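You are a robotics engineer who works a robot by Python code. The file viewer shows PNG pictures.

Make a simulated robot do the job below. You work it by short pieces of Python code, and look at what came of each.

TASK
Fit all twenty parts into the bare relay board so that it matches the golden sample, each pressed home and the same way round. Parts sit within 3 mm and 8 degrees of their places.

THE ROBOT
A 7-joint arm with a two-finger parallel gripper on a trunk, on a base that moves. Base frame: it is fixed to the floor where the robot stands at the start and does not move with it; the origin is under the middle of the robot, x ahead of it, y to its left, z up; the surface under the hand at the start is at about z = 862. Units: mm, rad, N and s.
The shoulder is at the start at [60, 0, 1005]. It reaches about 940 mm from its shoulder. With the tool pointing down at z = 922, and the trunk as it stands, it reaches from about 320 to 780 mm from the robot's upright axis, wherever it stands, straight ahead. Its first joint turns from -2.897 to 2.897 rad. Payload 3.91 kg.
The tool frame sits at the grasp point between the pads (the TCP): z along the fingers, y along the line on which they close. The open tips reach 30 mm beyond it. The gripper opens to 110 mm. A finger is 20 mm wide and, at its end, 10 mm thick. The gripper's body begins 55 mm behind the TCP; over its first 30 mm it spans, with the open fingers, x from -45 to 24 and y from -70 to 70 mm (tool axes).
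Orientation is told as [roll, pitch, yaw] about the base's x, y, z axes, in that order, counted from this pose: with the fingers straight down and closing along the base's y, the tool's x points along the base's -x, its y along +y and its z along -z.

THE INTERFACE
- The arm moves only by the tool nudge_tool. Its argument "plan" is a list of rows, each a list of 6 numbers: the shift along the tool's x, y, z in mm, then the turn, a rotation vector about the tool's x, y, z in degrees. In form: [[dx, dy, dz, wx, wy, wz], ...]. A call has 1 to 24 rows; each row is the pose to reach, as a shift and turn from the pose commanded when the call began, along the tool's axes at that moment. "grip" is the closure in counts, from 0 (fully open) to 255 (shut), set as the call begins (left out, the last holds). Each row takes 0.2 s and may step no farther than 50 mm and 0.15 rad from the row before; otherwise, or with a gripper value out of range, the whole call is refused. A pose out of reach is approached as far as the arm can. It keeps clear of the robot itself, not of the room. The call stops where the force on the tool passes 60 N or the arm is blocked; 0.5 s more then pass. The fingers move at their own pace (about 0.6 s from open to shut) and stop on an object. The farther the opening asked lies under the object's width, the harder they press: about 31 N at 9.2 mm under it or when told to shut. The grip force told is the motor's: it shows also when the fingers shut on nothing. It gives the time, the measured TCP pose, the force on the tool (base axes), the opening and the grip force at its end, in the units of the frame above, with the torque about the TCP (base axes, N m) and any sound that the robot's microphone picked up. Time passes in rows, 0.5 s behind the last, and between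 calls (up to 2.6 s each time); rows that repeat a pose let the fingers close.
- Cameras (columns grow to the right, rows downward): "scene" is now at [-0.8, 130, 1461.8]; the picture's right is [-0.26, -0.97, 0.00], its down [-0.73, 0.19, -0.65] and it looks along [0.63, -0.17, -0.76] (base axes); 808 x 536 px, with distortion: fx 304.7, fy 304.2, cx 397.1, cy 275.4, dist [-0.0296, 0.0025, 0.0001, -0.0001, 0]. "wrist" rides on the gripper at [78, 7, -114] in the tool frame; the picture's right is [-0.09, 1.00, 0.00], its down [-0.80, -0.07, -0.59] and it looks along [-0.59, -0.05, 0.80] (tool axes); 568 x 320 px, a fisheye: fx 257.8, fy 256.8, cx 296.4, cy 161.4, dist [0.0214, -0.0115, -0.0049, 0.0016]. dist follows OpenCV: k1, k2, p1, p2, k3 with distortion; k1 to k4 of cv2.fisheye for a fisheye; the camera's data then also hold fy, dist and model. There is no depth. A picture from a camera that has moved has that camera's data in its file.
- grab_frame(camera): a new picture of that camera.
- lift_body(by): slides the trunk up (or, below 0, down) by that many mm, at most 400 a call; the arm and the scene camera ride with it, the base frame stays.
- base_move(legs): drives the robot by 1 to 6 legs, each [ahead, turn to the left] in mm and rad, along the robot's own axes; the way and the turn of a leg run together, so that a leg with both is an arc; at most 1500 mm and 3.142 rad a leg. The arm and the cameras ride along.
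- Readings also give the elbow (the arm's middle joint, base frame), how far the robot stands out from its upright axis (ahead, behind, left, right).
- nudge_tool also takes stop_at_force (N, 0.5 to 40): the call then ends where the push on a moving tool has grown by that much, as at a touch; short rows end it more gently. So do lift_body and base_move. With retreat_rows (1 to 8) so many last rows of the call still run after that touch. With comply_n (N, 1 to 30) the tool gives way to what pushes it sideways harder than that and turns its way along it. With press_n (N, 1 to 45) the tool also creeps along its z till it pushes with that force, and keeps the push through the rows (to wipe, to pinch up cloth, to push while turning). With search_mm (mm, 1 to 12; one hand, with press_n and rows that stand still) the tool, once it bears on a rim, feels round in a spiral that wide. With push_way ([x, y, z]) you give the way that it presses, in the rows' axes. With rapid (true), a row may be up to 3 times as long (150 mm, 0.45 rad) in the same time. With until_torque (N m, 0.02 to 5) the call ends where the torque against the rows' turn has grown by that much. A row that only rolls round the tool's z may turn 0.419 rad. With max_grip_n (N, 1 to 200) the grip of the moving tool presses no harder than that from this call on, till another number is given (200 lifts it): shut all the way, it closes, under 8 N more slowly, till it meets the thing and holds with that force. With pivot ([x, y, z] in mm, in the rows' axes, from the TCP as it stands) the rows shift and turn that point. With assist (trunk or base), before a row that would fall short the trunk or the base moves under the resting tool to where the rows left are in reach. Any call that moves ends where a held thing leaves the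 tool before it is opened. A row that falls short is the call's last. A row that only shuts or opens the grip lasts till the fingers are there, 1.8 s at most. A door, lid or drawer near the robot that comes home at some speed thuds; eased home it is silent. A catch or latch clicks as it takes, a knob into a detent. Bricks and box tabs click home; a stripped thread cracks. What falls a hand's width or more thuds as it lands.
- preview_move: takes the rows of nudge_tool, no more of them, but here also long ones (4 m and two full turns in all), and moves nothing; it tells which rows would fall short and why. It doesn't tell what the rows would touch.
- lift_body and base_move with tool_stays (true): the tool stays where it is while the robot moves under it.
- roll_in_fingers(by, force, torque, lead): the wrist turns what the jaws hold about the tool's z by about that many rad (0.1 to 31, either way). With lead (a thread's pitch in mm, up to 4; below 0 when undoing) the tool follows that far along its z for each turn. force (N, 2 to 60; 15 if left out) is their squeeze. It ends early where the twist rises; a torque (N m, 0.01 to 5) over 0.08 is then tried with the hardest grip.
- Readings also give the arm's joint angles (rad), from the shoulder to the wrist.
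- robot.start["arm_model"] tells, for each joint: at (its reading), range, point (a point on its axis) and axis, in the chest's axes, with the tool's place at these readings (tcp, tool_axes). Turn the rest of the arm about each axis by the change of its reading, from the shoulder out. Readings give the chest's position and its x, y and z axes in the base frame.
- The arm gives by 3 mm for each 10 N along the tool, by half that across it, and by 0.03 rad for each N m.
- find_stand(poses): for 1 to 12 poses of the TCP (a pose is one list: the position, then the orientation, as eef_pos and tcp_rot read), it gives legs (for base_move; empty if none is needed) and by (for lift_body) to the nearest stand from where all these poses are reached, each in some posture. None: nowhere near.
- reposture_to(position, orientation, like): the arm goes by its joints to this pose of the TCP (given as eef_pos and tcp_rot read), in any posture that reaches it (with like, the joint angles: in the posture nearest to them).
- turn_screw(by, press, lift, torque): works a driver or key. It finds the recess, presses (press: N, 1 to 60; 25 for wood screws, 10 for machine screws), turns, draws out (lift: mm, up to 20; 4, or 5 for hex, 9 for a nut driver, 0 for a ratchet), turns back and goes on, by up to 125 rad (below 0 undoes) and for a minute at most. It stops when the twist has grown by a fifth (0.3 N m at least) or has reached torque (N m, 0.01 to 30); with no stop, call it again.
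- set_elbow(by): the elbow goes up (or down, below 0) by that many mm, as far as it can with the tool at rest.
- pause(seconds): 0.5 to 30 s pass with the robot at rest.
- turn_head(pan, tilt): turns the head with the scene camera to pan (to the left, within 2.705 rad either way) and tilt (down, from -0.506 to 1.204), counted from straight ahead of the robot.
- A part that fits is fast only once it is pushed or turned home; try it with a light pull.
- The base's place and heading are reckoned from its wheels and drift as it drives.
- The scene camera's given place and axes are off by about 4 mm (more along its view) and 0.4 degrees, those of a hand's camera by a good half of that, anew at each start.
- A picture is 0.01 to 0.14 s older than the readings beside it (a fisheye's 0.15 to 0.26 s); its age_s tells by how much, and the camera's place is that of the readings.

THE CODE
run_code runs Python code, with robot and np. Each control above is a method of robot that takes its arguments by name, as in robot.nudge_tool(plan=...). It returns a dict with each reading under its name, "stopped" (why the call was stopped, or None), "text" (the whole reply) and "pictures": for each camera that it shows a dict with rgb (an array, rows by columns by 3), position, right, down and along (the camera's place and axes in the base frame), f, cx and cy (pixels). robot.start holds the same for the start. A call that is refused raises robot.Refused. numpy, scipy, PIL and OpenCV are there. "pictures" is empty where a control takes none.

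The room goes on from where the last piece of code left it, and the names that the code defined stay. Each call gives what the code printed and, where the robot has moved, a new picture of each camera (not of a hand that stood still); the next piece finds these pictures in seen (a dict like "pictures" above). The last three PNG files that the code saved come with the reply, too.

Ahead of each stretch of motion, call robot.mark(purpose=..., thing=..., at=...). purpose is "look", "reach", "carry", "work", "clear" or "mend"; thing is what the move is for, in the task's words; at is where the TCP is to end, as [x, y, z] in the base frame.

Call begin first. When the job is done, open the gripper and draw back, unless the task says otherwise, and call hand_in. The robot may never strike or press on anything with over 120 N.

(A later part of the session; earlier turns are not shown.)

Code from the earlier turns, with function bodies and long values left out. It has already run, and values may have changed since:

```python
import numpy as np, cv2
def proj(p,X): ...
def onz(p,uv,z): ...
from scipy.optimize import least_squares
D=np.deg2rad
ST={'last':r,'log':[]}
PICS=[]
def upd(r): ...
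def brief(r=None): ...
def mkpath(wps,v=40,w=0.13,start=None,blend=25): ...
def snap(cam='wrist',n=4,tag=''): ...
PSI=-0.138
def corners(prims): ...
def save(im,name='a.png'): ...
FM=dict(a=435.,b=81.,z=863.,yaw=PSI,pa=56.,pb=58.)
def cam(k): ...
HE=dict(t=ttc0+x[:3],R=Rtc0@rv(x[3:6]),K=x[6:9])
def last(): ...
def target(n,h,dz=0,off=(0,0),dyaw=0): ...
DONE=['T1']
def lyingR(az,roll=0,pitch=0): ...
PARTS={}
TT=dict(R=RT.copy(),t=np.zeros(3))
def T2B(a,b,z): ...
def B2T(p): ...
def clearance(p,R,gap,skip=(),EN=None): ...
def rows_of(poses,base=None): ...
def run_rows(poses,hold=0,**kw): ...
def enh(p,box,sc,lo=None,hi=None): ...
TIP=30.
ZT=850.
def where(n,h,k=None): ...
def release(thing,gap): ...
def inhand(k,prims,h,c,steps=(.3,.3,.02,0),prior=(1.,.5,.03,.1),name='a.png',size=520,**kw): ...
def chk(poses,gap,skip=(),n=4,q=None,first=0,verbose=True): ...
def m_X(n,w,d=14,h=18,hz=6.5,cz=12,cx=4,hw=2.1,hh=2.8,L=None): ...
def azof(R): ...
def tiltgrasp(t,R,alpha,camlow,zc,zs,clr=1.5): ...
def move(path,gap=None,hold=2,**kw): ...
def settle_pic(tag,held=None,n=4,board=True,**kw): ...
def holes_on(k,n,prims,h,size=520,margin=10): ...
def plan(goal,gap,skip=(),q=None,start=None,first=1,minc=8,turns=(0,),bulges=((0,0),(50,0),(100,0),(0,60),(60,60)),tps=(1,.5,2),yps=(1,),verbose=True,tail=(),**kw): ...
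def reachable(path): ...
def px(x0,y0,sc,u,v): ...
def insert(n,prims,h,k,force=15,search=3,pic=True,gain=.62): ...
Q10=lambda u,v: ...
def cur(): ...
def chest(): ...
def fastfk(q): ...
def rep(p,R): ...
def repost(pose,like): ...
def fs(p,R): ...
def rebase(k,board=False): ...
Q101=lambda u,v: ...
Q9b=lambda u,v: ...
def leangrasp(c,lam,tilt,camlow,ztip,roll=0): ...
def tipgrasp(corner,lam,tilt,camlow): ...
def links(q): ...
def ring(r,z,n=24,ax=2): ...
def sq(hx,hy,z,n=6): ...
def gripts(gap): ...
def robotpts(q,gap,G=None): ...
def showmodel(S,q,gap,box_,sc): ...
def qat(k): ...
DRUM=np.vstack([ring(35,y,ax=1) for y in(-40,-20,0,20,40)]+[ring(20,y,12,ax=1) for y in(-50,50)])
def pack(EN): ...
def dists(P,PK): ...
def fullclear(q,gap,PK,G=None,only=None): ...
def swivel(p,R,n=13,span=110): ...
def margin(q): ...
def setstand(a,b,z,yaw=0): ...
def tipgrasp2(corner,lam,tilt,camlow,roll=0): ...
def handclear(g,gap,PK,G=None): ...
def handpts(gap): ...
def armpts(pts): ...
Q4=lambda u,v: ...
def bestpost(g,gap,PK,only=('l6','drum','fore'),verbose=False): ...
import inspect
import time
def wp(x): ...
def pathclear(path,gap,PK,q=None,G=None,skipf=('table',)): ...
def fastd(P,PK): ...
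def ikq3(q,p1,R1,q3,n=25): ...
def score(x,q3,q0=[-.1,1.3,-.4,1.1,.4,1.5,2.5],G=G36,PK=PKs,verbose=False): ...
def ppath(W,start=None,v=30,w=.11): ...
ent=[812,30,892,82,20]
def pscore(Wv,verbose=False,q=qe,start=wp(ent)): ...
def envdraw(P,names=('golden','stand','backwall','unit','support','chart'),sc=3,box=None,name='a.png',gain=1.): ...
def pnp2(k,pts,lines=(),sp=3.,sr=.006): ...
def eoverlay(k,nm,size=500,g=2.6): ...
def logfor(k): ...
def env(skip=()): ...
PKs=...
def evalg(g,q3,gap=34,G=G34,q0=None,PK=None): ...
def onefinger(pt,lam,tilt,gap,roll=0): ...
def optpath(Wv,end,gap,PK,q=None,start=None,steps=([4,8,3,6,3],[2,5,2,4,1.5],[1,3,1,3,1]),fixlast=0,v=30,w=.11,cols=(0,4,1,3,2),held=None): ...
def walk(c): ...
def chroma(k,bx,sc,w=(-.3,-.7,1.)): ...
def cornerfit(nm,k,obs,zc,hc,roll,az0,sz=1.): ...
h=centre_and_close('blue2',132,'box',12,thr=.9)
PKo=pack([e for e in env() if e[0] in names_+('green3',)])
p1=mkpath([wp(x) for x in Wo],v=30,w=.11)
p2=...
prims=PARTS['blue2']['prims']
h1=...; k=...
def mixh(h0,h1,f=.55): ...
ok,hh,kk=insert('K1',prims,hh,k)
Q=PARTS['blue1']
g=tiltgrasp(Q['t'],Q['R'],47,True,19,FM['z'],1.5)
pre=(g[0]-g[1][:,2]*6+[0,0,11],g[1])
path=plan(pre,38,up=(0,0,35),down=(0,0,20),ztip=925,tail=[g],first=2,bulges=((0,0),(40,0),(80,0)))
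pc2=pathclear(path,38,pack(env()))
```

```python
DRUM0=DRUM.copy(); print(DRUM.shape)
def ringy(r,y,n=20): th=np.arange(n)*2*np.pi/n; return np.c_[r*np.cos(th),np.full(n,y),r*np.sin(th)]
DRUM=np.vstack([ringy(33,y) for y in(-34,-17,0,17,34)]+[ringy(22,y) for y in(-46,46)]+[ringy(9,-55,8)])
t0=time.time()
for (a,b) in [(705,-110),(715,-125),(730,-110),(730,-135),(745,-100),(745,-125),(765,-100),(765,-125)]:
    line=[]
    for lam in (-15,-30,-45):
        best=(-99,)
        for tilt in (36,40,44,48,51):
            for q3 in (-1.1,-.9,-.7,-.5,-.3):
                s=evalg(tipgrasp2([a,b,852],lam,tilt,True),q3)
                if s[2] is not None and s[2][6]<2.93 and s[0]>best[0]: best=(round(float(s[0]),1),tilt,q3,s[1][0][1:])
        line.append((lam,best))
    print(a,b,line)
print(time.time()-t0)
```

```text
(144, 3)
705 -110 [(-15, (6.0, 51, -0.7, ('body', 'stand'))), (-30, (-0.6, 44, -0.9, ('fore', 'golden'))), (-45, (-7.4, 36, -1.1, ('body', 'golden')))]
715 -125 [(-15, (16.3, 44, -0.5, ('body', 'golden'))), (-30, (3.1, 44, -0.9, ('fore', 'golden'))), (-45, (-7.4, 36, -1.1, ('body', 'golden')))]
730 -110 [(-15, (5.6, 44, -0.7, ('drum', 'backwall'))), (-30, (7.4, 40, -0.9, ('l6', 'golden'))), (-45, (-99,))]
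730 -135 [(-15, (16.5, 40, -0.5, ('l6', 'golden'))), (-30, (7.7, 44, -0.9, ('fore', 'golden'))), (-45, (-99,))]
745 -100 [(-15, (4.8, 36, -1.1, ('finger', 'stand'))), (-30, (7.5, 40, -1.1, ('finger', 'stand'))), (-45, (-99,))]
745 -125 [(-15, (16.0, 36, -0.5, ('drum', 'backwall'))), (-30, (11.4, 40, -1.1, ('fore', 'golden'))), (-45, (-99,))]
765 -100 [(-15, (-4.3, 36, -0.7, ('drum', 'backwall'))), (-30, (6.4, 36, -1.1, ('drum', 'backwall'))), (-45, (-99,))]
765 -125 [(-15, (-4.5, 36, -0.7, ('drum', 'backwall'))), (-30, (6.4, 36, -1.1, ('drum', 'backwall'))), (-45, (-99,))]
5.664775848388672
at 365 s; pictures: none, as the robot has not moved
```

```python
GAPD=66; of=lambda x: onefinger(x[:3],x[3],x[4],GAPD)
gent=wp(ent)
pA=plan(gent,34,up=(0,0,35),down=tuple(TT['R']@[-25,25,15]),ztip=960,first=2,bulges=((0,60),(0,120),(-40,90)),yps=(1,.6,1.6)); qA=chk.q
pB=mkpath([wp(x) for x in [[842,-60,872,80,28],[836,-146,870,78,31],[804,-178,868,60,35],[764,-184,868,38,37.5]]],v=30,w=.11,start=gent)
pcB=pathclear(pB,34,PKo,q=qA); qB=pcB[-1][2]; print(qA.round(2),qB.round(2),sorted(c[0] for c in pcB)[:3])
_wp=wp
def optpath2(conv,Wv,end,gap,PK,q=None,start=None,steps=([4,6,0,6,3],[2,3,0,3,1.5],[1,2,0,2,.7]),fixlast=0,lastcols=(),v=22,w=.085,cols=(0,4,1,3),verbose=True):
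    G=gripts(gap); Wv=np.array(Wv,float)
    def sc(V,verbose=False):
        path=mkpath([conv(x) for x in V]+list(end),v=v,w=w,start=start); pc=pathclear(path,gap,PK,q=q,G=G)
        d=np.array([min(c[0][0]+(5 if c[0][2] in('table',) else 0),c[1]*150) for c in pc])
        if verbose:
            for (p,R),c in zip(path,pc): print(B2T(p+R@[10,0,TIP]).round(),'tilt %.0f'%np.rad2deg(np.arccos(-R[2,2])),c[0],'%.2f'%c[1],c[2].round(2))
        sc.q=pc[-1][2]
        return -2*np.log(np.exp(-d/2).mean())
    best=sc(Wv)
    for stp in steps:
        for i in range(len(Wv)):
            for j in (cols if i<len(Wv)-fixlast else lastcols):
                for s in (1,-1):
                    ok=False
                    for n in range(6):
                        V=Wv.copy(); V[i,j]+=s*stp[j]; x=sc(V)
                        if x>best+.03: best=x; Wv=V; ok=True
                        else: break
                    if ok: break
    print(Wv.round(1).tolist()); sc(Wv,verbose); optpath2.q=sc.q; return Wv
Wd=optpath2(of,[[732,-138,868,20,39],[705,-108,868,5,48],[679,-91.5,867,-2,56]],[],GAPD,PKs,q=qB,start=pB[-1],fixlast=1,lastcols=(3,4))
```

```text
plan: turn 0 bulge (0, 60) tp 1 yp 1 score 3.8
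clear 17 rows [(38.7, 'finger', 'L1', 2), (42.0, 'finger', 'table', 16), (48.8, 'body', 'golden', 16), (50.6, 'finger', 'T1', 2)] arm [(57.1, 'arm', 'backwall', 16)] 
   q end [-0.261  0.974 -0.174  1.42  -0.247  0.875  2.04 ] min margin 0.26 (j4) elbow [ 560.   11. 1343.] max dq 0.19
[-0.26  0.97 -0.17  1.42 -0.25  0.87  2.04] [-0.02  1.22 -0.38  1.12 -0.12  1.28  2.35] [(14.0, 'body', 'golden'), (14.2, 'body', 'golden'), (14.6, 'body', 'golden')]
[[732.0, -138.0, 868.0, 28.0, 39.0], [709.0, -108.0, 868.0, 2.0, 48.0], [679.0, -91.5, 867.0, 0.0, 57.5]]
[ 760. -181.  868.] tilt 38 (14.3, 'cam', 'backwall') 0.62 [-0.02  1.23 -0.38  1.11 -0.11  1.31  2.38]
[ 753. -175.  868.] tilt 39 (13.8, 'body', 'golden') 0.57 [-0.02  1.24 -0.39  1.1  -0.07  1.36  2.43]
[ 747. -170.  868.] tilt 40 (13.0, 'body', 'golden') 0.52 [-0.01  1.25 -0.39  1.08 -0.04  1.41  2.48]
[ 740. -165.  868.] tilt 41 (12.9, 'body', 'golden') 0.47 [-0.    1.27 -0.39  1.05 -0.01  1.47  2.53]
[ 733. -161.  868.] tilt 43 (12.9, 'body', 'golden') 0.42 [ 0.01  1.28 -0.39  1.03  0.02  1.53  2.58]
[ 726. -157.  868.] tilt 44 (12.9, 'body', 'golden') 0.37 [ 0.02  1.3  -0.39  1.01  0.05  1.58  2.63]
[ 719. -152.  868.] tilt 46 (13.0, 'body', 'golden') 0.32 [ 0.03  1.31 -0.39  1.    0.08  1.62  2.68]
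[ 713. -148.  868.] tilt 47 (13.0, 'body', 'golden') 0.27 [ 0.05  1.32 -0.39  0.99  0.11  1.67  2.74]
[ 700. -141.  868.] tilt 51 (12.6, 'body', 'golden') 0.24 [ 0.04  1.33 -0.39  0.99  0.12  1.72  2.77]
[ 685. -133.  867.] tilt 56 (10.5, 'body', 'golden') 0.22 [ 0.04  1.36 -0.39  1.    0.12  1.78  2.78]
[ 679. -130.  867.] tilt 57 (9.6, 'fore', 'golden') 0.21 [ 0.03  1.36 -0.39  1.    0.12  1.8   2.79]
at 365 s; pictures: none, as the robot has not moved
```

```python
pBC=mkpath([wp(x) for x in [[842,-60,872,80,28],[836,-146,870,78,31],[804,-178,868,60,35],[764,-184,868,38,37.5]]]+[of(Wd[0]),of([707,-107,869,2,48.5])],v=29,w=.105,start=gent)
full=pA+pBC; n1=24
pc1=pathclear(full[:n1],34,pack(env(('K1','green3')))); pc2=pathclear(full[n1:],GAPD,PKo,q=pc1[-1][2]); print(len(full),sorted(c[0] for c in pc1[1:])[:3],sorted(c[0] for c in pc2)[:4])
if reachable(full):
    release('blue relay K1',34)
    robot.mark(purpose='reach',thing='green terminal block under the golden sample',at=list(map(float,of(Wd[2])[0])))
    r=run_rows(full[:n1]); print(r['stopped'],r['joint angles'])
    if not r['stopped']:
        r=move(full[n1:],gap=GAPD)
        p=snap(n=16,tag='green3 pre'); k=last(); envdraw(cam(k),gain=1.6,name='b.png')
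        print(fullclear(np.array(r['joint angles']),GAPD,PKs)[:5])
        save(eoverlay(k,'green3',g=3.),'a.png')
```

```text
38 [(17.4, 'body', 'golden'), (17.8, 'body', 'golden'), (17.9, 'body', 'golden')] [(11.9, 'body', 'golden'), (12.0, 'body', 'golden'), (12.2, 'body', 'golden'), (12.4, 'body', 'golden')]
released: gap 34.0 F [0.4, -0.1, 0.6] []
None [-0.096, 1.143, -0.309, 1.234, -0.316, 0.92, 1.958]
t 374.1 pos [696.5, -242.7, 895.9] rot [0.01, -0.847, 3.028] F [0.38, 0.2, 0.21] T [0.03, -0.04, 0.01] gap 65.9 gf 0.0 stop None
   q [0.04, 1.326, -0.401, 0.991, 0.129, 1.681, 2.758] elbow [595.4, -104.4, 1222.1]
   >> joints allow a turn about the tool's z of: [0.524, -6.283]
pic 137 wrist green3 pre
[(12.5, 'body', 'golden'), (13.1, 'drum', 'backwall'), (18.8, 'finger', 'table'), (18.9, 'wrist', 'golden'), (24.0, 'l6', 'golden')]
at 374 s; pictures: scene, wrist, b.png, a.png
```

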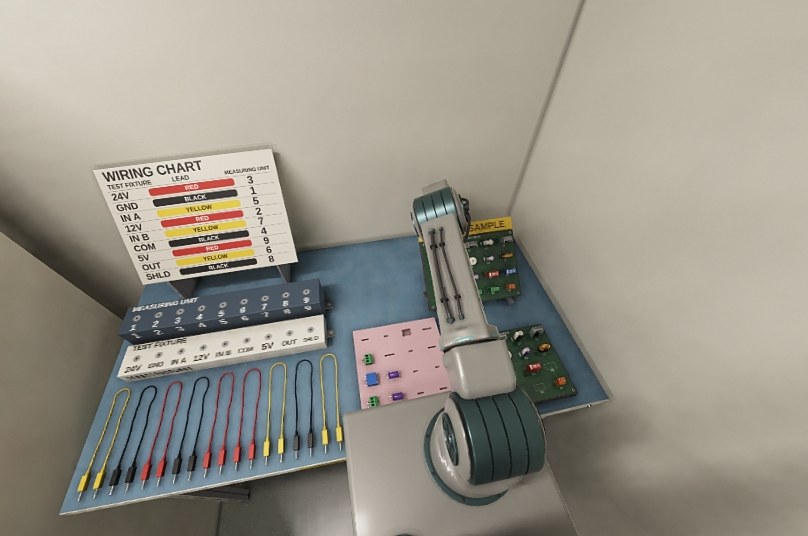

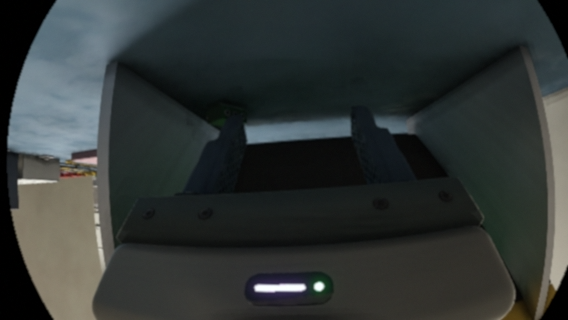

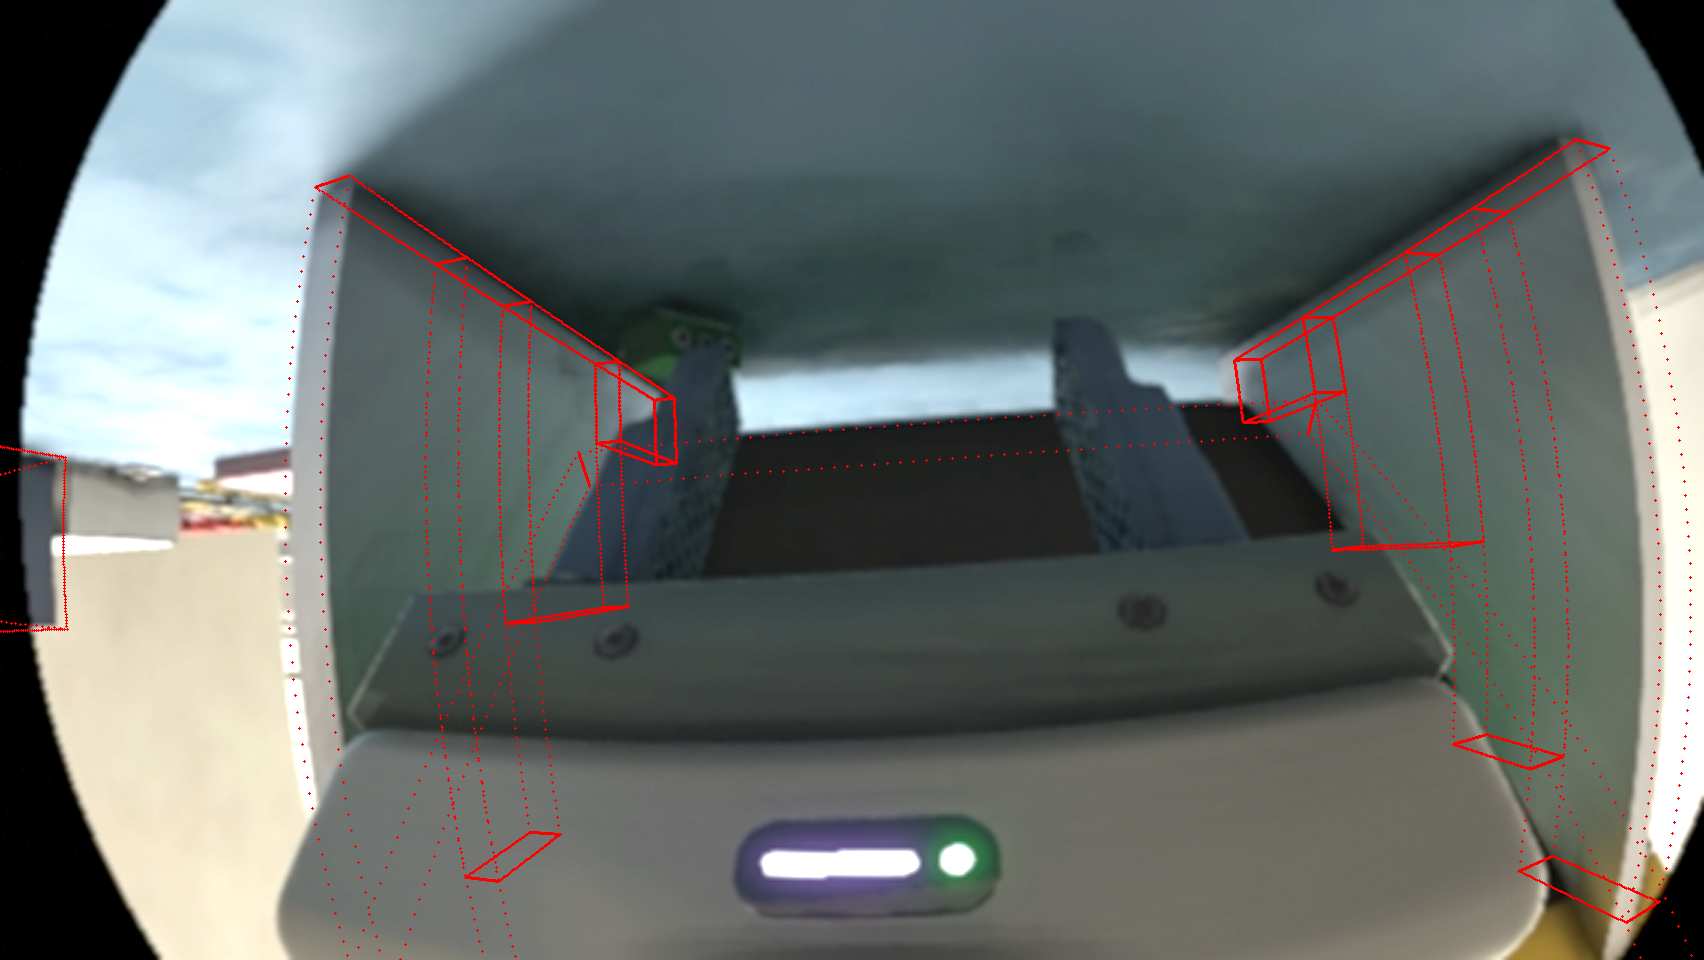

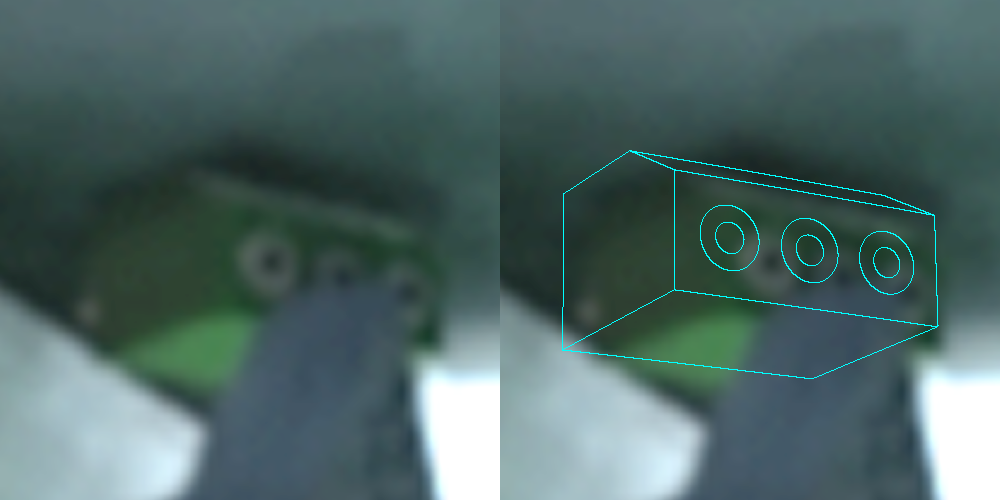

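```python
b1=(195,92,255,137); b2=(58,98,118,143)
save(np.vstack([np.hstack([enh(PICS[137],b1,14,lo=0,hi=60),chroma(137,b1,14,(-.4,1,-.6))]),np.hstack([enh(PICS[130],b2,14,lo=0,hi=60),chroma(130,b2,14,(-.4,1,-.6))])]),'a.png')
for pr in PARTS['green3']['prims']: print(pr[:4])
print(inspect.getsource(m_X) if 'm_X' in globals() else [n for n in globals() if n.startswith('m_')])
```

```text
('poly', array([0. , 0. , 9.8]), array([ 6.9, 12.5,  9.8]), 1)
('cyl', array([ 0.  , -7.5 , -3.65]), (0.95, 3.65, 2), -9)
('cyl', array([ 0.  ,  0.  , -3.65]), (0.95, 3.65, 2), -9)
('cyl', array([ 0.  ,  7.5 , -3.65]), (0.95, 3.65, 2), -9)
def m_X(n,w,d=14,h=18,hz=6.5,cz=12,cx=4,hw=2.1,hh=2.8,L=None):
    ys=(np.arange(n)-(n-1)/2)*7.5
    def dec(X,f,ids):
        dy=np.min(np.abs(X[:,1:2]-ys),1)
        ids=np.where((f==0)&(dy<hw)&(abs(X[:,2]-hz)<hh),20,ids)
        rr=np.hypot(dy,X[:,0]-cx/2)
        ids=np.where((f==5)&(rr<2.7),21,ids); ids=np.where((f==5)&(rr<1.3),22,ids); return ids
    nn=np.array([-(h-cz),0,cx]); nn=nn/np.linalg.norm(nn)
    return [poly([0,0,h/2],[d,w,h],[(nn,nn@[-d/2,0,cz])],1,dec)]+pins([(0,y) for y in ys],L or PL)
at 374 s; pictures: a.png
```

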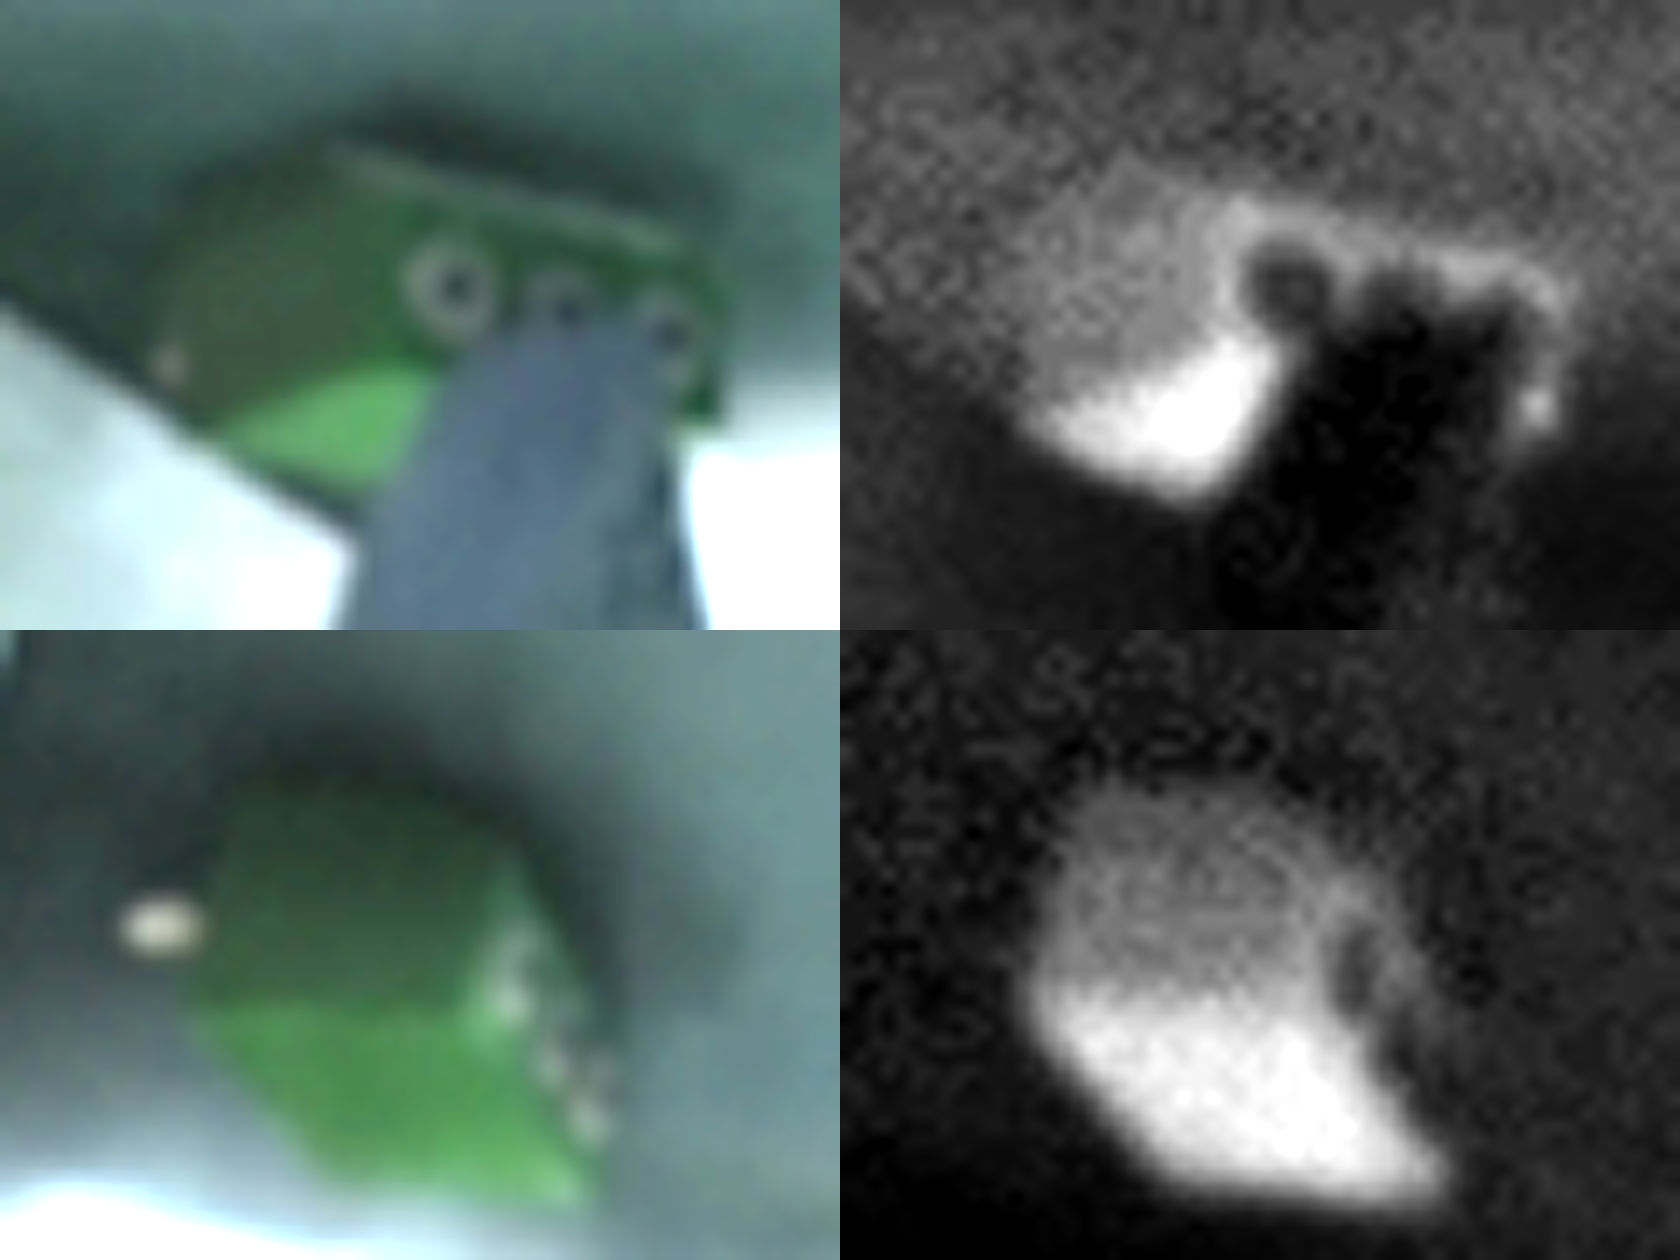

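```python
def cornerfit2(nm,obs,zc,hc,roll,az0,sz=1.,se=1.2):
    ks=sorted(obs); c0=PARTS[nm]['t']+PARTS[nm]['R']@[0,0,hc]
    def pose(x): R=lyingR(D(az0)+x[2]+PSI,roll); c=np.array([c0[0]+x[0],c0[1]+x[1],zc]); return c-R@[0,0,hc],R
    def f(x):
        t,R=pose(x); r=[]
        for i,k in enumerate(ks):
            e=x[3+3*i:6+3*i]; r+=[(proj(cam(k),t+R@np.array(X,float)-e)-np.array(uv))/.4 for X,uv in obs[k]]+[e/se]
        return np.concatenate(r)
    o=least_squares(f,np.zeros(3+3*len(ks))); t,R=pose(o.x); PARTS[nm].update(t=t,R=R)
    print(nm,'c',B2T(t+R@[0,0,hc]).round(1),'az %.1f'%np.rad2deg(azof(R)),'hand errors',[(TT['R'].T@o.x[3+3*i:6+3*i]).round(1).tolist() for i in range(len(ks))],'res',o.fun.round(1))
o137=[((1.5,-7.5,19.6),(455,287)),((1.5,0,19.6),(565,308)),((1.5,7.5,19.6),(668,333)),((6.9,-12.5,19.6),(392,365)),((6.9,-12.5,0),(185,430)),((6.9,12.5,19.6),(728,428))]
o130=[((6.9,-12.5,19.6),(470,380)),((6.9,-12.5,0),(185,385)),((6.9,12.5,0),(322,555)),((6.9,12.5,19.6),(608,572)),((-6.9,-12.5,0),(250,150)),((1.5,-7.5,19.6),(522,335))]
cornerfit2('green3',{137:[(X,px(b1[0],b1[1],14,*uv)) for X,uv in o137],130:[(X,px(b2[0],b2[1],14,*uv)) for X,uv in o130]},ZT+6.9,10,np.pi,-48)
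save(np.vstack([eoverlay(k,'green3',g=3.) for k in(137,130)]),'a.png')
P=cam(137)
for nm,uv in[('l out',(318,186)),('l in',(350,178)),('r in',(1557,140))]: print(nm,B2T(onz(P,np.array(px(0,0,3,*uv)),850)).round(1))
```

```text
green3 c [669.1 -91.5 856.9] az -56.2 hand errors [[-0.9, 1.1, 3.1], [0.9, -1.1, 1.3]] res [ 0.5  1.3 -1.  -2.2  1.6  0.5 -0.6  0.5 -1.  -0.2  0.2  0.7 -0.6  1.   2.6  1.3 -1.   0.3 -0.6 -0.3 -1.2 -0.3 -0.1 -1.8  2.6  0.9  0.6  0.6 -1.   1.1]
l out [769.9 -54.2 850. ]
l in [769.2 -61.  850. ]
r in [ 765.1 -273.9  850. ]
at 374 s; pictures: a.png
```

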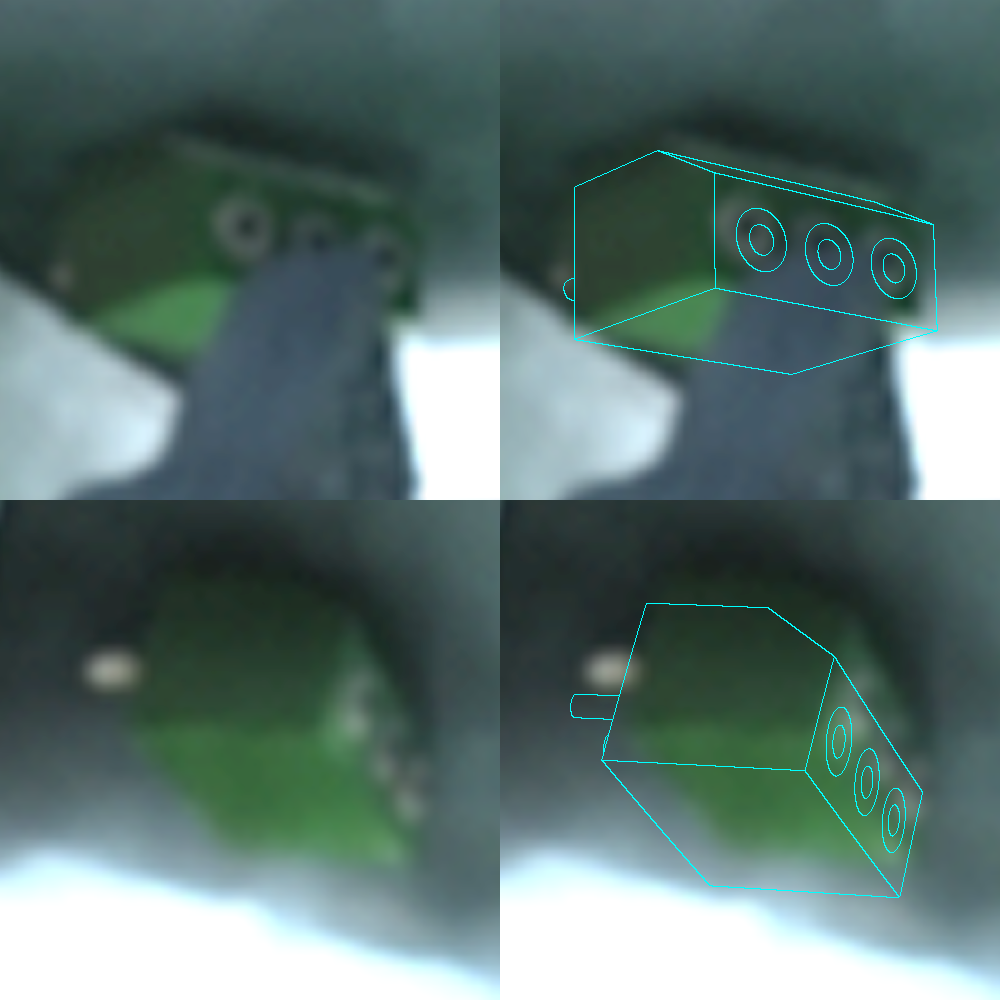

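```python
Q=PARTS['green3']; Q['R']=lyingR(D(-54)+PSI,np.pi); Q['t']=T2B(673,-91.2,856.9)-Q['R']@[0,0,10]
qn=np.array(ST['last']['joint angles'])
for GAPD in (66,74):
  G_=gripts(GAPD)
  for lam in (-3,0,3):
    for tilt in (56,57.5,58.7):
        path=mkpath([of([688,-93,868,lam,tilt-3]),of([675,-88,867,lam,tilt]),of([675,-88,863.8,lam,tilt])],v=14,w=.06)
        pc=pathclear(path,GAPD,PKs,G=G_); print(GAPD,lam,tilt,min(c[0] for c in pc),[c for c in fullclear(pc[-1][2],GAPD,PKs,G_)[:5]],pc[-1][2][6].round(2))
```

```text
66 -3 56 (3.0, 'body', 'golden') [(5.2, 'body', 'golden'), (9.3, 'fore', 'golden'), (11.2, 'body', 'stand'), (13.8, 'finger', 'table'), (14.1, 'cam', 'table')] 2.81
66 -3 57.5 (5.5, 'body', 'golden') [(7.0, 'fore', 'golden'), (7.6, 'body', 'golden'), (9.9, 'cam', 'table'), (11.3, 'body', 'stand'), (13.8, 'finger', 'table')] 2.81
66 -3 58.7 (4.9, 'fore', 'golden') [(4.9, 'fore', 'golden'), (6.5, 'cam', 'table'), (9.5, 'body', 'golden'), (11.4, 'body', 'stand'), (13.8, 'finger', 'table')] 2.82
66 0 56 (5.2, 'body', 'golden') [(7.2, 'body', 'golden'), (8.5, 'body', 'stand'), (9.3, 'fore', 'golden'), (13.8, 'finger', 'table'), (14.1, 'cam', 'table')] 2.79
66 0 57.5 (6.9, 'fore', 'golden') [(6.9, 'fore', 'golden'), (8.5, 'body', 'stand'), (9.6, 'body', 'golden'), (9.9, 'cam', 'table'), (13.8, 'finger', 'table')] 2.79
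66 0 58.7 (4.6, 'fore', 'golden') [(4.6, 'fore', 'golden'), (6.5, 'cam', 'table'), (8.5, 'body', 'stand'), (11.5, 'body', 'golden'), (13.8, 'finger', 'table')] 2.79
66 3 56 (3.5, 'body', 'stand') [(3.5, 'body', 'stand'), (7.8, 'body', 'golden'), (9.0, 'fore', 'golden'), (10.5, 'finger', 'stand'), (13.8, 'finger', 'table')] 2.76
66 3 57.5 (3.5, 'body', 'stand') [(3.5, 'body', 'stand'), (6.6, 'fore', 'golden'), (9.9, 'cam', 'table'), (10.2, 'body', 'golden'), (10.5, 'finger', 'stand')] 2.76
66 3 58.7 (3.5, 'body', 'stand') [(3.5, 'body', 'stand'), (4.3, 'fore', 'golden'), (6.5, 'cam', 'table'), (10.4, 'finger', 'stand'), (12.1, 'body', 'golden')] 2.76
74 -3 56 (2.9, 'body', 'golden') [(5.1, 'body', 'golden'), (9.1, 'fore', 'golden'), (13.8, 'finger', 'table'), (14.1, 'cam', 'table'), (14.7, 'finger', 'stand')] 2.81
74 -3 57.5 (5.4, 'body', 'golden') [(6.7, 'fore', 'golden'), (7.5, 'body', 'golden'), (9.9, 'cam', 'table'), (13.8, 'finger', 'table'), (14.7, 'finger', 'stand')] 2.81
74 -3 58.7 (4.5, 'fore', 'golden') [(4.5, 'fore', 'golden'), (6.5, 'cam', 'table'), (9.4, 'body', 'golden'), (13.8, 'finger', 'table'), (14.7, 'finger', 'stand')] 2.81
74 0 56 (5.2, 'body', 'golden') [(7.2, 'body', 'golden'), (9.1, 'fore', 'golden'), (12.5, 'body', 'stand'), (13.8, 'finger', 'table'), (14.1, 'cam', 'table')] 2.78
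74 0 57.5 (6.7, 'fore', 'golden') [(6.7, 'fore', 'golden'), (9.6, 'body', 'golden'), (9.9, 'cam', 'table'), (12.5, 'body', 'stand'), (13.8, 'finger', 'table')] 2.78
74 0 58.7 (4.3, 'fore', 'golden') [(4.3, 'fore', 'golden'), (6.5, 'cam', 'table'), (11.5, 'body', 'golden'), (12.5, 'body', 'stand'), (13.8, 'finger', 'table')] 2.78
74 3 56 (5.8, 'body', 'golden') [(7.5, 'body', 'stand'), (7.9, 'body', 'golden'), (9.0, 'fore', 'golden'), (10.5, 'finger', 'stand'), (13.8, 'finger', 'table')] 2.75
74 3 57.5 (6.5, 'fore', 'golden') [(6.5, 'fore', 'golden'), (7.5, 'body', 'stand'), (9.9, 'cam', 'table'), (10.3, 'body', 'golden'), (10.5, 'finger', 'stand')] 2.76
74 3 58.7 (4.1, 'fore', 'golden') [(4.1, 'fore', 'golden'), (6.5, 'cam', 'table'), (7.5, 'body', 'stand'), (10.4, 'finger', 'stand'), (12.2, 'body', 'golden')] 2.76
at 374 s; pictures: none, as the robot has not moved
```

```python
GAPD=74
path=mkpath([of([688,-93,868,0,54.5]),of([675.5,-88,867,0,57.2])],v=11,w=.05)+[of([675.5,-88,z,0,57.2]) for z in(865.5,864.5,863.5,862.5,861.5,860.5)]
r=move(path,gap=GAPD,hold=0,stop_at_force=2.5)
p=snap(n=16,tag='green3 touch'); k=last(); s_=np.sign((TT['R'].T@p['R'][:,1])[1]); print('tip edge',B2T(p['tcp']+p['R']@[10,s_*(GAPD/2+5),TIP]))
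print(fullclear(np.array(r['joint angles']),GAPD,PKs)[:5])
b1=(185,85,265,140); save(np.vstack([np.hstack([enh(PICS[k],b1,10,lo=0,hi=60),chroma(k,b1,10,(-.4,1,-.6))]),np.pad(eoverlay(k,'green3',g=3.),((0,0),(0,600),(0,0)))]),'a.png')
```

```text
t 377.2 pos [669.1, -223.3, 889.1] rot [-0.008, -0.992, 3.009] F [0.7, 0.0, 0.8] T [0.03, 0.02, -0.02] gap 73.7 gf 0.1 stop stopped in row 11: the force on the tool changed by as much as was asked; the commanded pose now lies on the row's line, as far along as the tool got
   q [0.024, 1.36, -0.4, 1.028, 0.131, 1.765, 2.779] elbow [595.9, -99.4, 1207.5]
   >> joints allow a turn about the tool's z of: [0.698, -6.283]
   >> stopped in row 11: the force on the tool changed by as much as was asked; the commanded pose now lies on the row's line, as far along as the tool got
pic 138 wrist green3 touch
tip edge [675.647 -86.822 864.503]
[(7.9, 'fore', 'golden'), (9.6, 'body', 'golden'), (11.4, 'cam', 'table'), (12.3, 'body', 'stand'), (13.3, 'finger', 'table')]
at 377 s; pictures: scene, wrist, a.png
```

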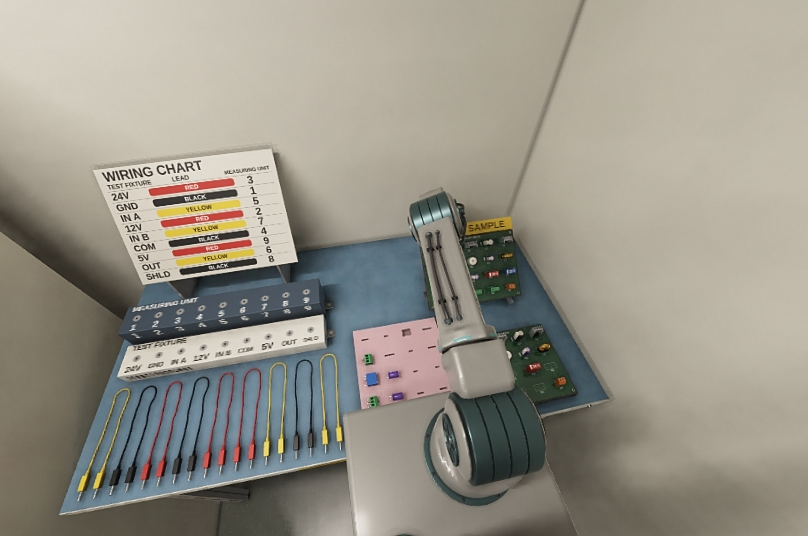

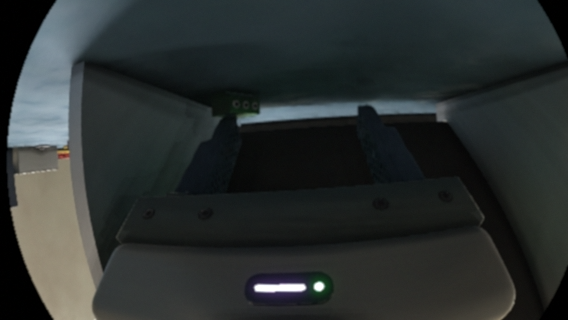

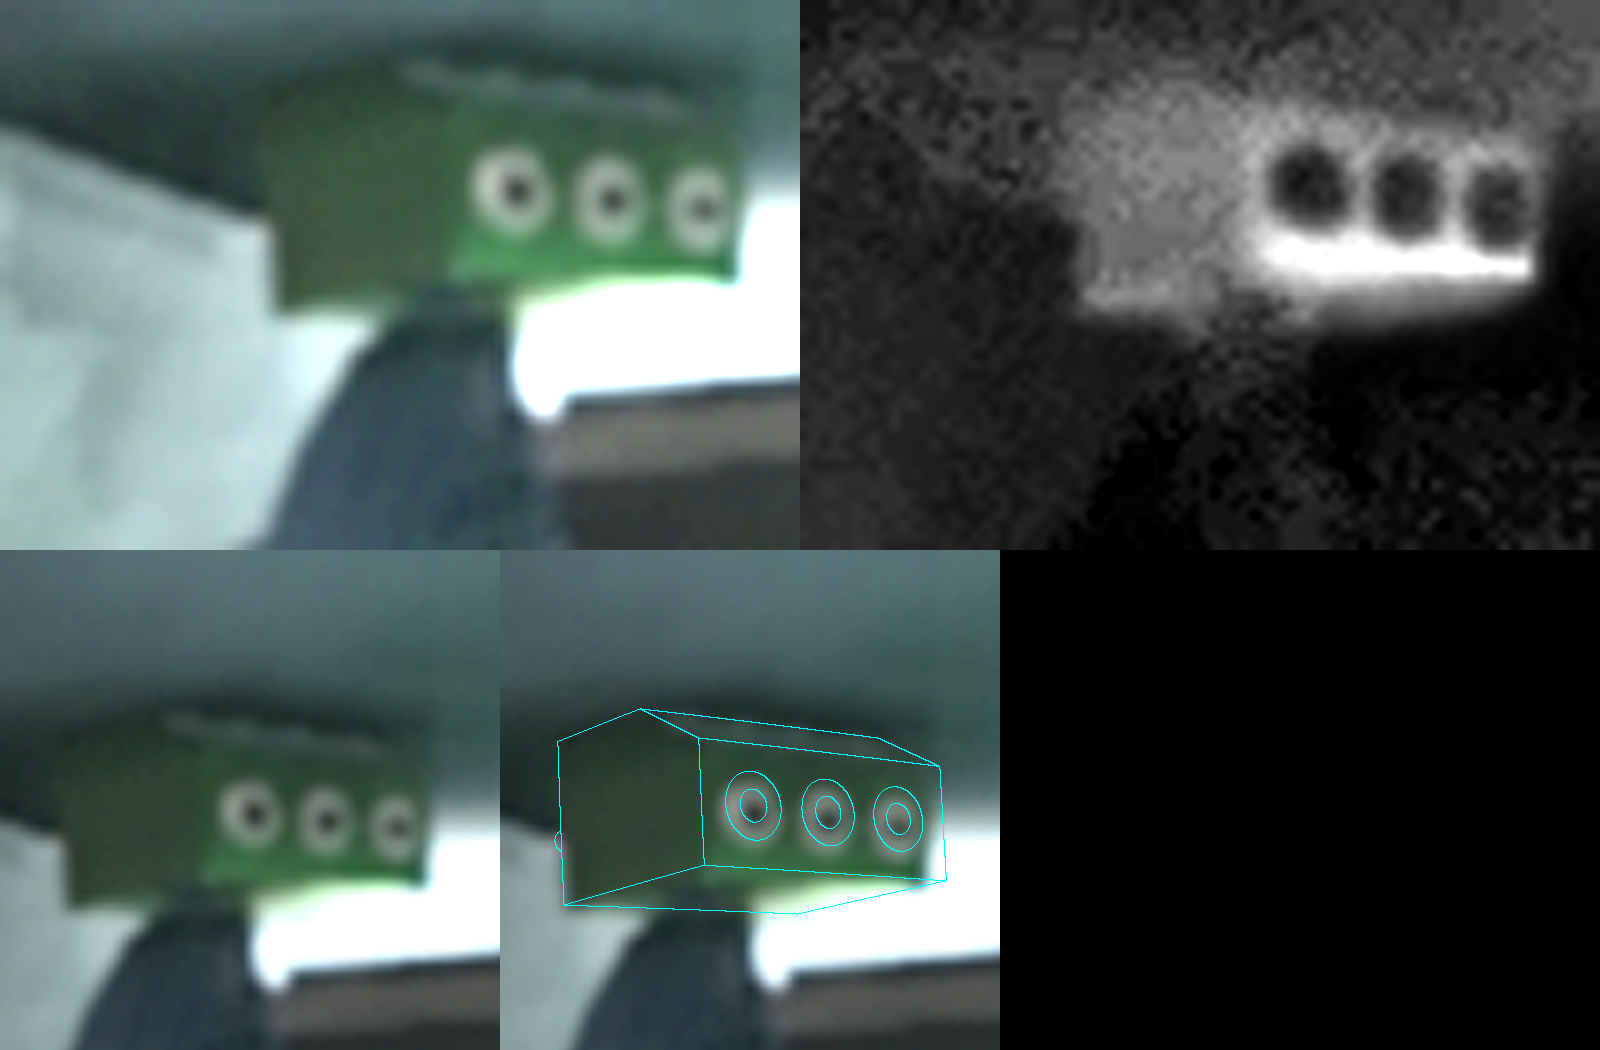

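```python
robot.mark(purpose='work',thing='draw the green terminal block out from under the sample',at=list(map(float,of([722,-128,864,25,40])[0])))
p0,R0c=cur(); z0=864.3
path=[(p0,R0c)]*3+mkpath([of([688,-88.5,z0,0,54]),of([701,-93,z0,0,50.5])],v=4.5,w=.02)
pc=pathclear(path,GAPD,PKs); print([c[0] for c in pc[2::2]])
r=upd(robot.nudge_tool(plan=rows_of(path,(p0,R0c)),press_n=4,push_way=list(map(float,R0c.T@[0,0,-1.])))); ST['cmd']=None; brief(r); print('F table',TT['R'].T@np.array(r['force']))
p=snap(n=16,tag='green3 drag1'); k=last(); print('tip edge',B2T(p['tcp']+p['R']@[10,s_*(GAPD/2+5),TIP]))
save(np.hstack([enh(PICS[k],b1,10,lo=0,hi=60),chroma(k,b1,10,(-.4,1,-.6))]),'a.png')
```

```text
[(8.2, 'fore', 'golden'), (10.6, 'body', 'golden'), (12.9, 'body', 'golden'), (14.7, 'body', 'golden')]
t 379.6 pos [689.7, -232.0, 887.2] rot [0.007, -0.886, 2.993] F [-0.1, 0.1, -0.1] T [0.02, 0.04, -0.03] gap 73.7 gf 0.0 stop None
   q [0.038, 1.351, -0.401, 0.984, 0.154, 1.71, 2.786] elbow [595.9, -104.7, 1212.0]
   >> joints allow a turn about the tool's z of: [0.524, -6.283]
F table [-0.113  0.085 -0.1  ]
pic 139 wrist green3 drag1
tip edge [700.156 -92.715 860.294]
at 380 s; pictures: scene, wrist, a.png
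```

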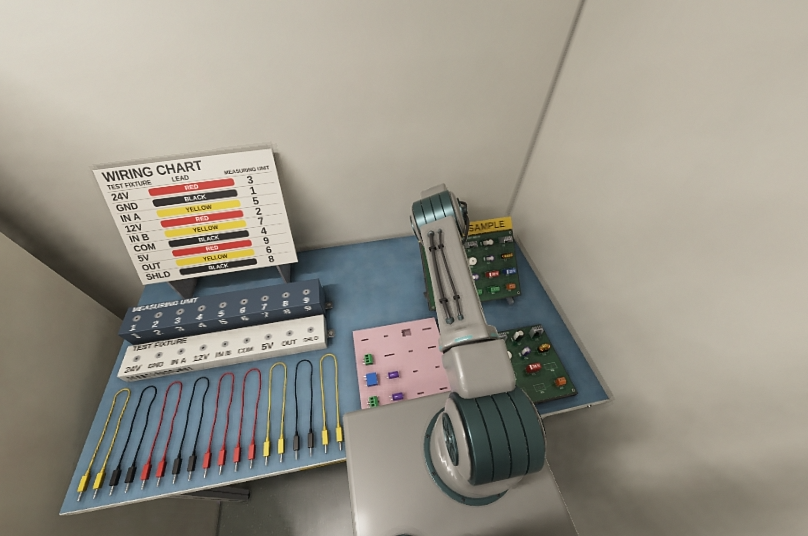

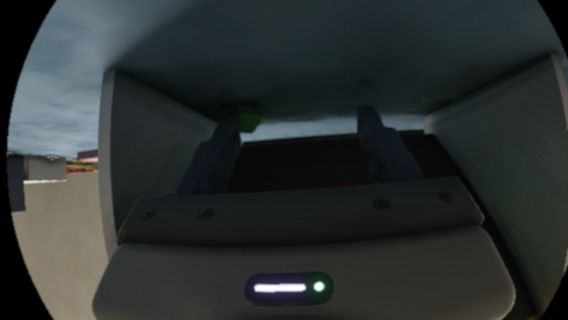

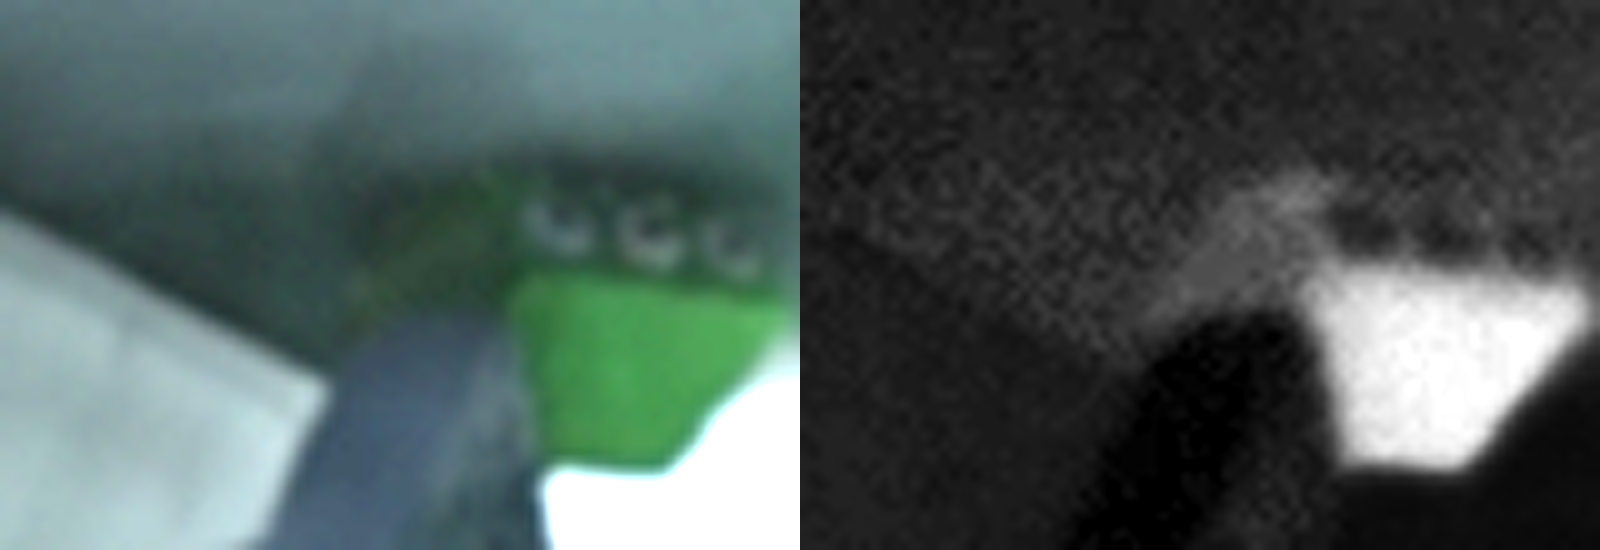

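```python
def posefit(nm,obs,az0,pitch0,roll,hc=10,sz=1.,free_pitch=True,c0=None):
    """pose with the lowest corner on the bench"""
    ks=sorted(obs); prims=PARTS[nm]['prims']; c0=PARTS[nm]['t']+PARTS[nm]['R']@[0,0,hc] if c0 is None else c0
    V=np.array([[x,y,z] for y in(-12.3,12.3) for x,z in((6.9,0),(-6.9,0),(6.9,19.6),(-6.9,13),(-3.9,19.6))]) if nm.startswith('green') else corners(prims[:1])
    def pose(x):
        R=lyingR(D(az0)+x[2]+PSI,roll,D(pitch0)+x[3]); t=np.array([c0[0]+x[0],c0[1]+x[1],0])-R@[0,0,hc]; t[2]+=ZT-(V@R.T+t)[:,2].min(); return t,R
    def f(x):
        t,R=pose(x); r=[[x[3]/(1 if free_pitch else 1e-3)]]
        for i,k in enumerate(ks): r+=[(proj(cam(k),t+R@np.array(X,float)-[0,0,x[4+i]])-np.array(uv))/.4 for X,uv in obs[k]]+[[x[4+i]/sz]]
        return np.concatenate(r)
    o=least_squares(f,np.zeros(4+len(ks))); t,R=pose(o.x); PARTS[nm].update(t=t,R=R)
    print(nm,'c',B2T(t+R@[0,0,hc]).round(1),'az %.1f'%np.rad2deg(azof(R)),'pitch %.1f'%(pitch0+np.rad2deg(o.x[3])),'hand z error',o.x[4:].round(1),'res',o.fun.round(1)); return B2T(V@R.T+t)
o138=[((1.5,-7.5,19.6),(516,191)),((1.5,0,19.6),(611,200)),((1.5,7.5,19.6),(702,208)),((6.9,-12.3,19.6),(452,277)),((6.9,-12.3,0),(275,318)),((6.9,12.3,19.6),(738,285))]
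posefit('green3',{138:[(X,px(185,85,10,*uv)) for X,uv in o138]},-54,0,np.pi,free_pitch=False)
o139=[((1.5,-7.5,19.6),(562,218)),((1.5,0,19.6),(650,230)),((1.5,7.5,19.6),(735,244)),((6.9,-12.3,19.6),(508,272)),((6.9,12.3,19.6),(800,295)),((6.9,12.3,0),(668,472))]
print(posefit('green3',{139:[(X,px(185,85,10,*uv)) for X,uv in o139]},-54,-25,np.pi).round(1))
p=snap(n=16,tag='green3 drag1 b'); k=last()
save(np.vstack([eoverlay(139,'green3',g=3.),eoverlay(k,'green3',g=3.)]),'a.png')
```

```text
green3 c [666.9 -89.1 856.9] az -55.3 pitch 0.0 hand z error [0.] res [ 0.1 -0.4 -0.2 -1.3 -0.4 -2.6 -0.3  1.3 -1.2  0.3  0.6  2.7  1.5  0. ]
green3 c [678.5 -95.4 857.7] az -49.1 pitch -26.2 hand z error [2.3] res [-0.  -2.1 -0.6 -1.3 -0.3 -0.8 -0.6  1.6 -0.6  2.4  3.1  0.3 -0.3  2.3]
[[ 684.   -82.9  868.3]
 [ 680.   -78.3  856. ]
 [ 695.5  -96.2  859.7]
 [ 687.6  -87.1  850.2]
 [ 692.3  -92.6  850. ]
 [ 665.4  -99.   868.3]
 [ 661.4  -94.4  856. ]
 [ 676.9 -112.3  859.7]
 [ 669.  -103.2  850.2]
 [ 673.7 -108.7  850. ]]
pic 140 wrist green3 drag1 b
at 380 s; pictures: a.png
```

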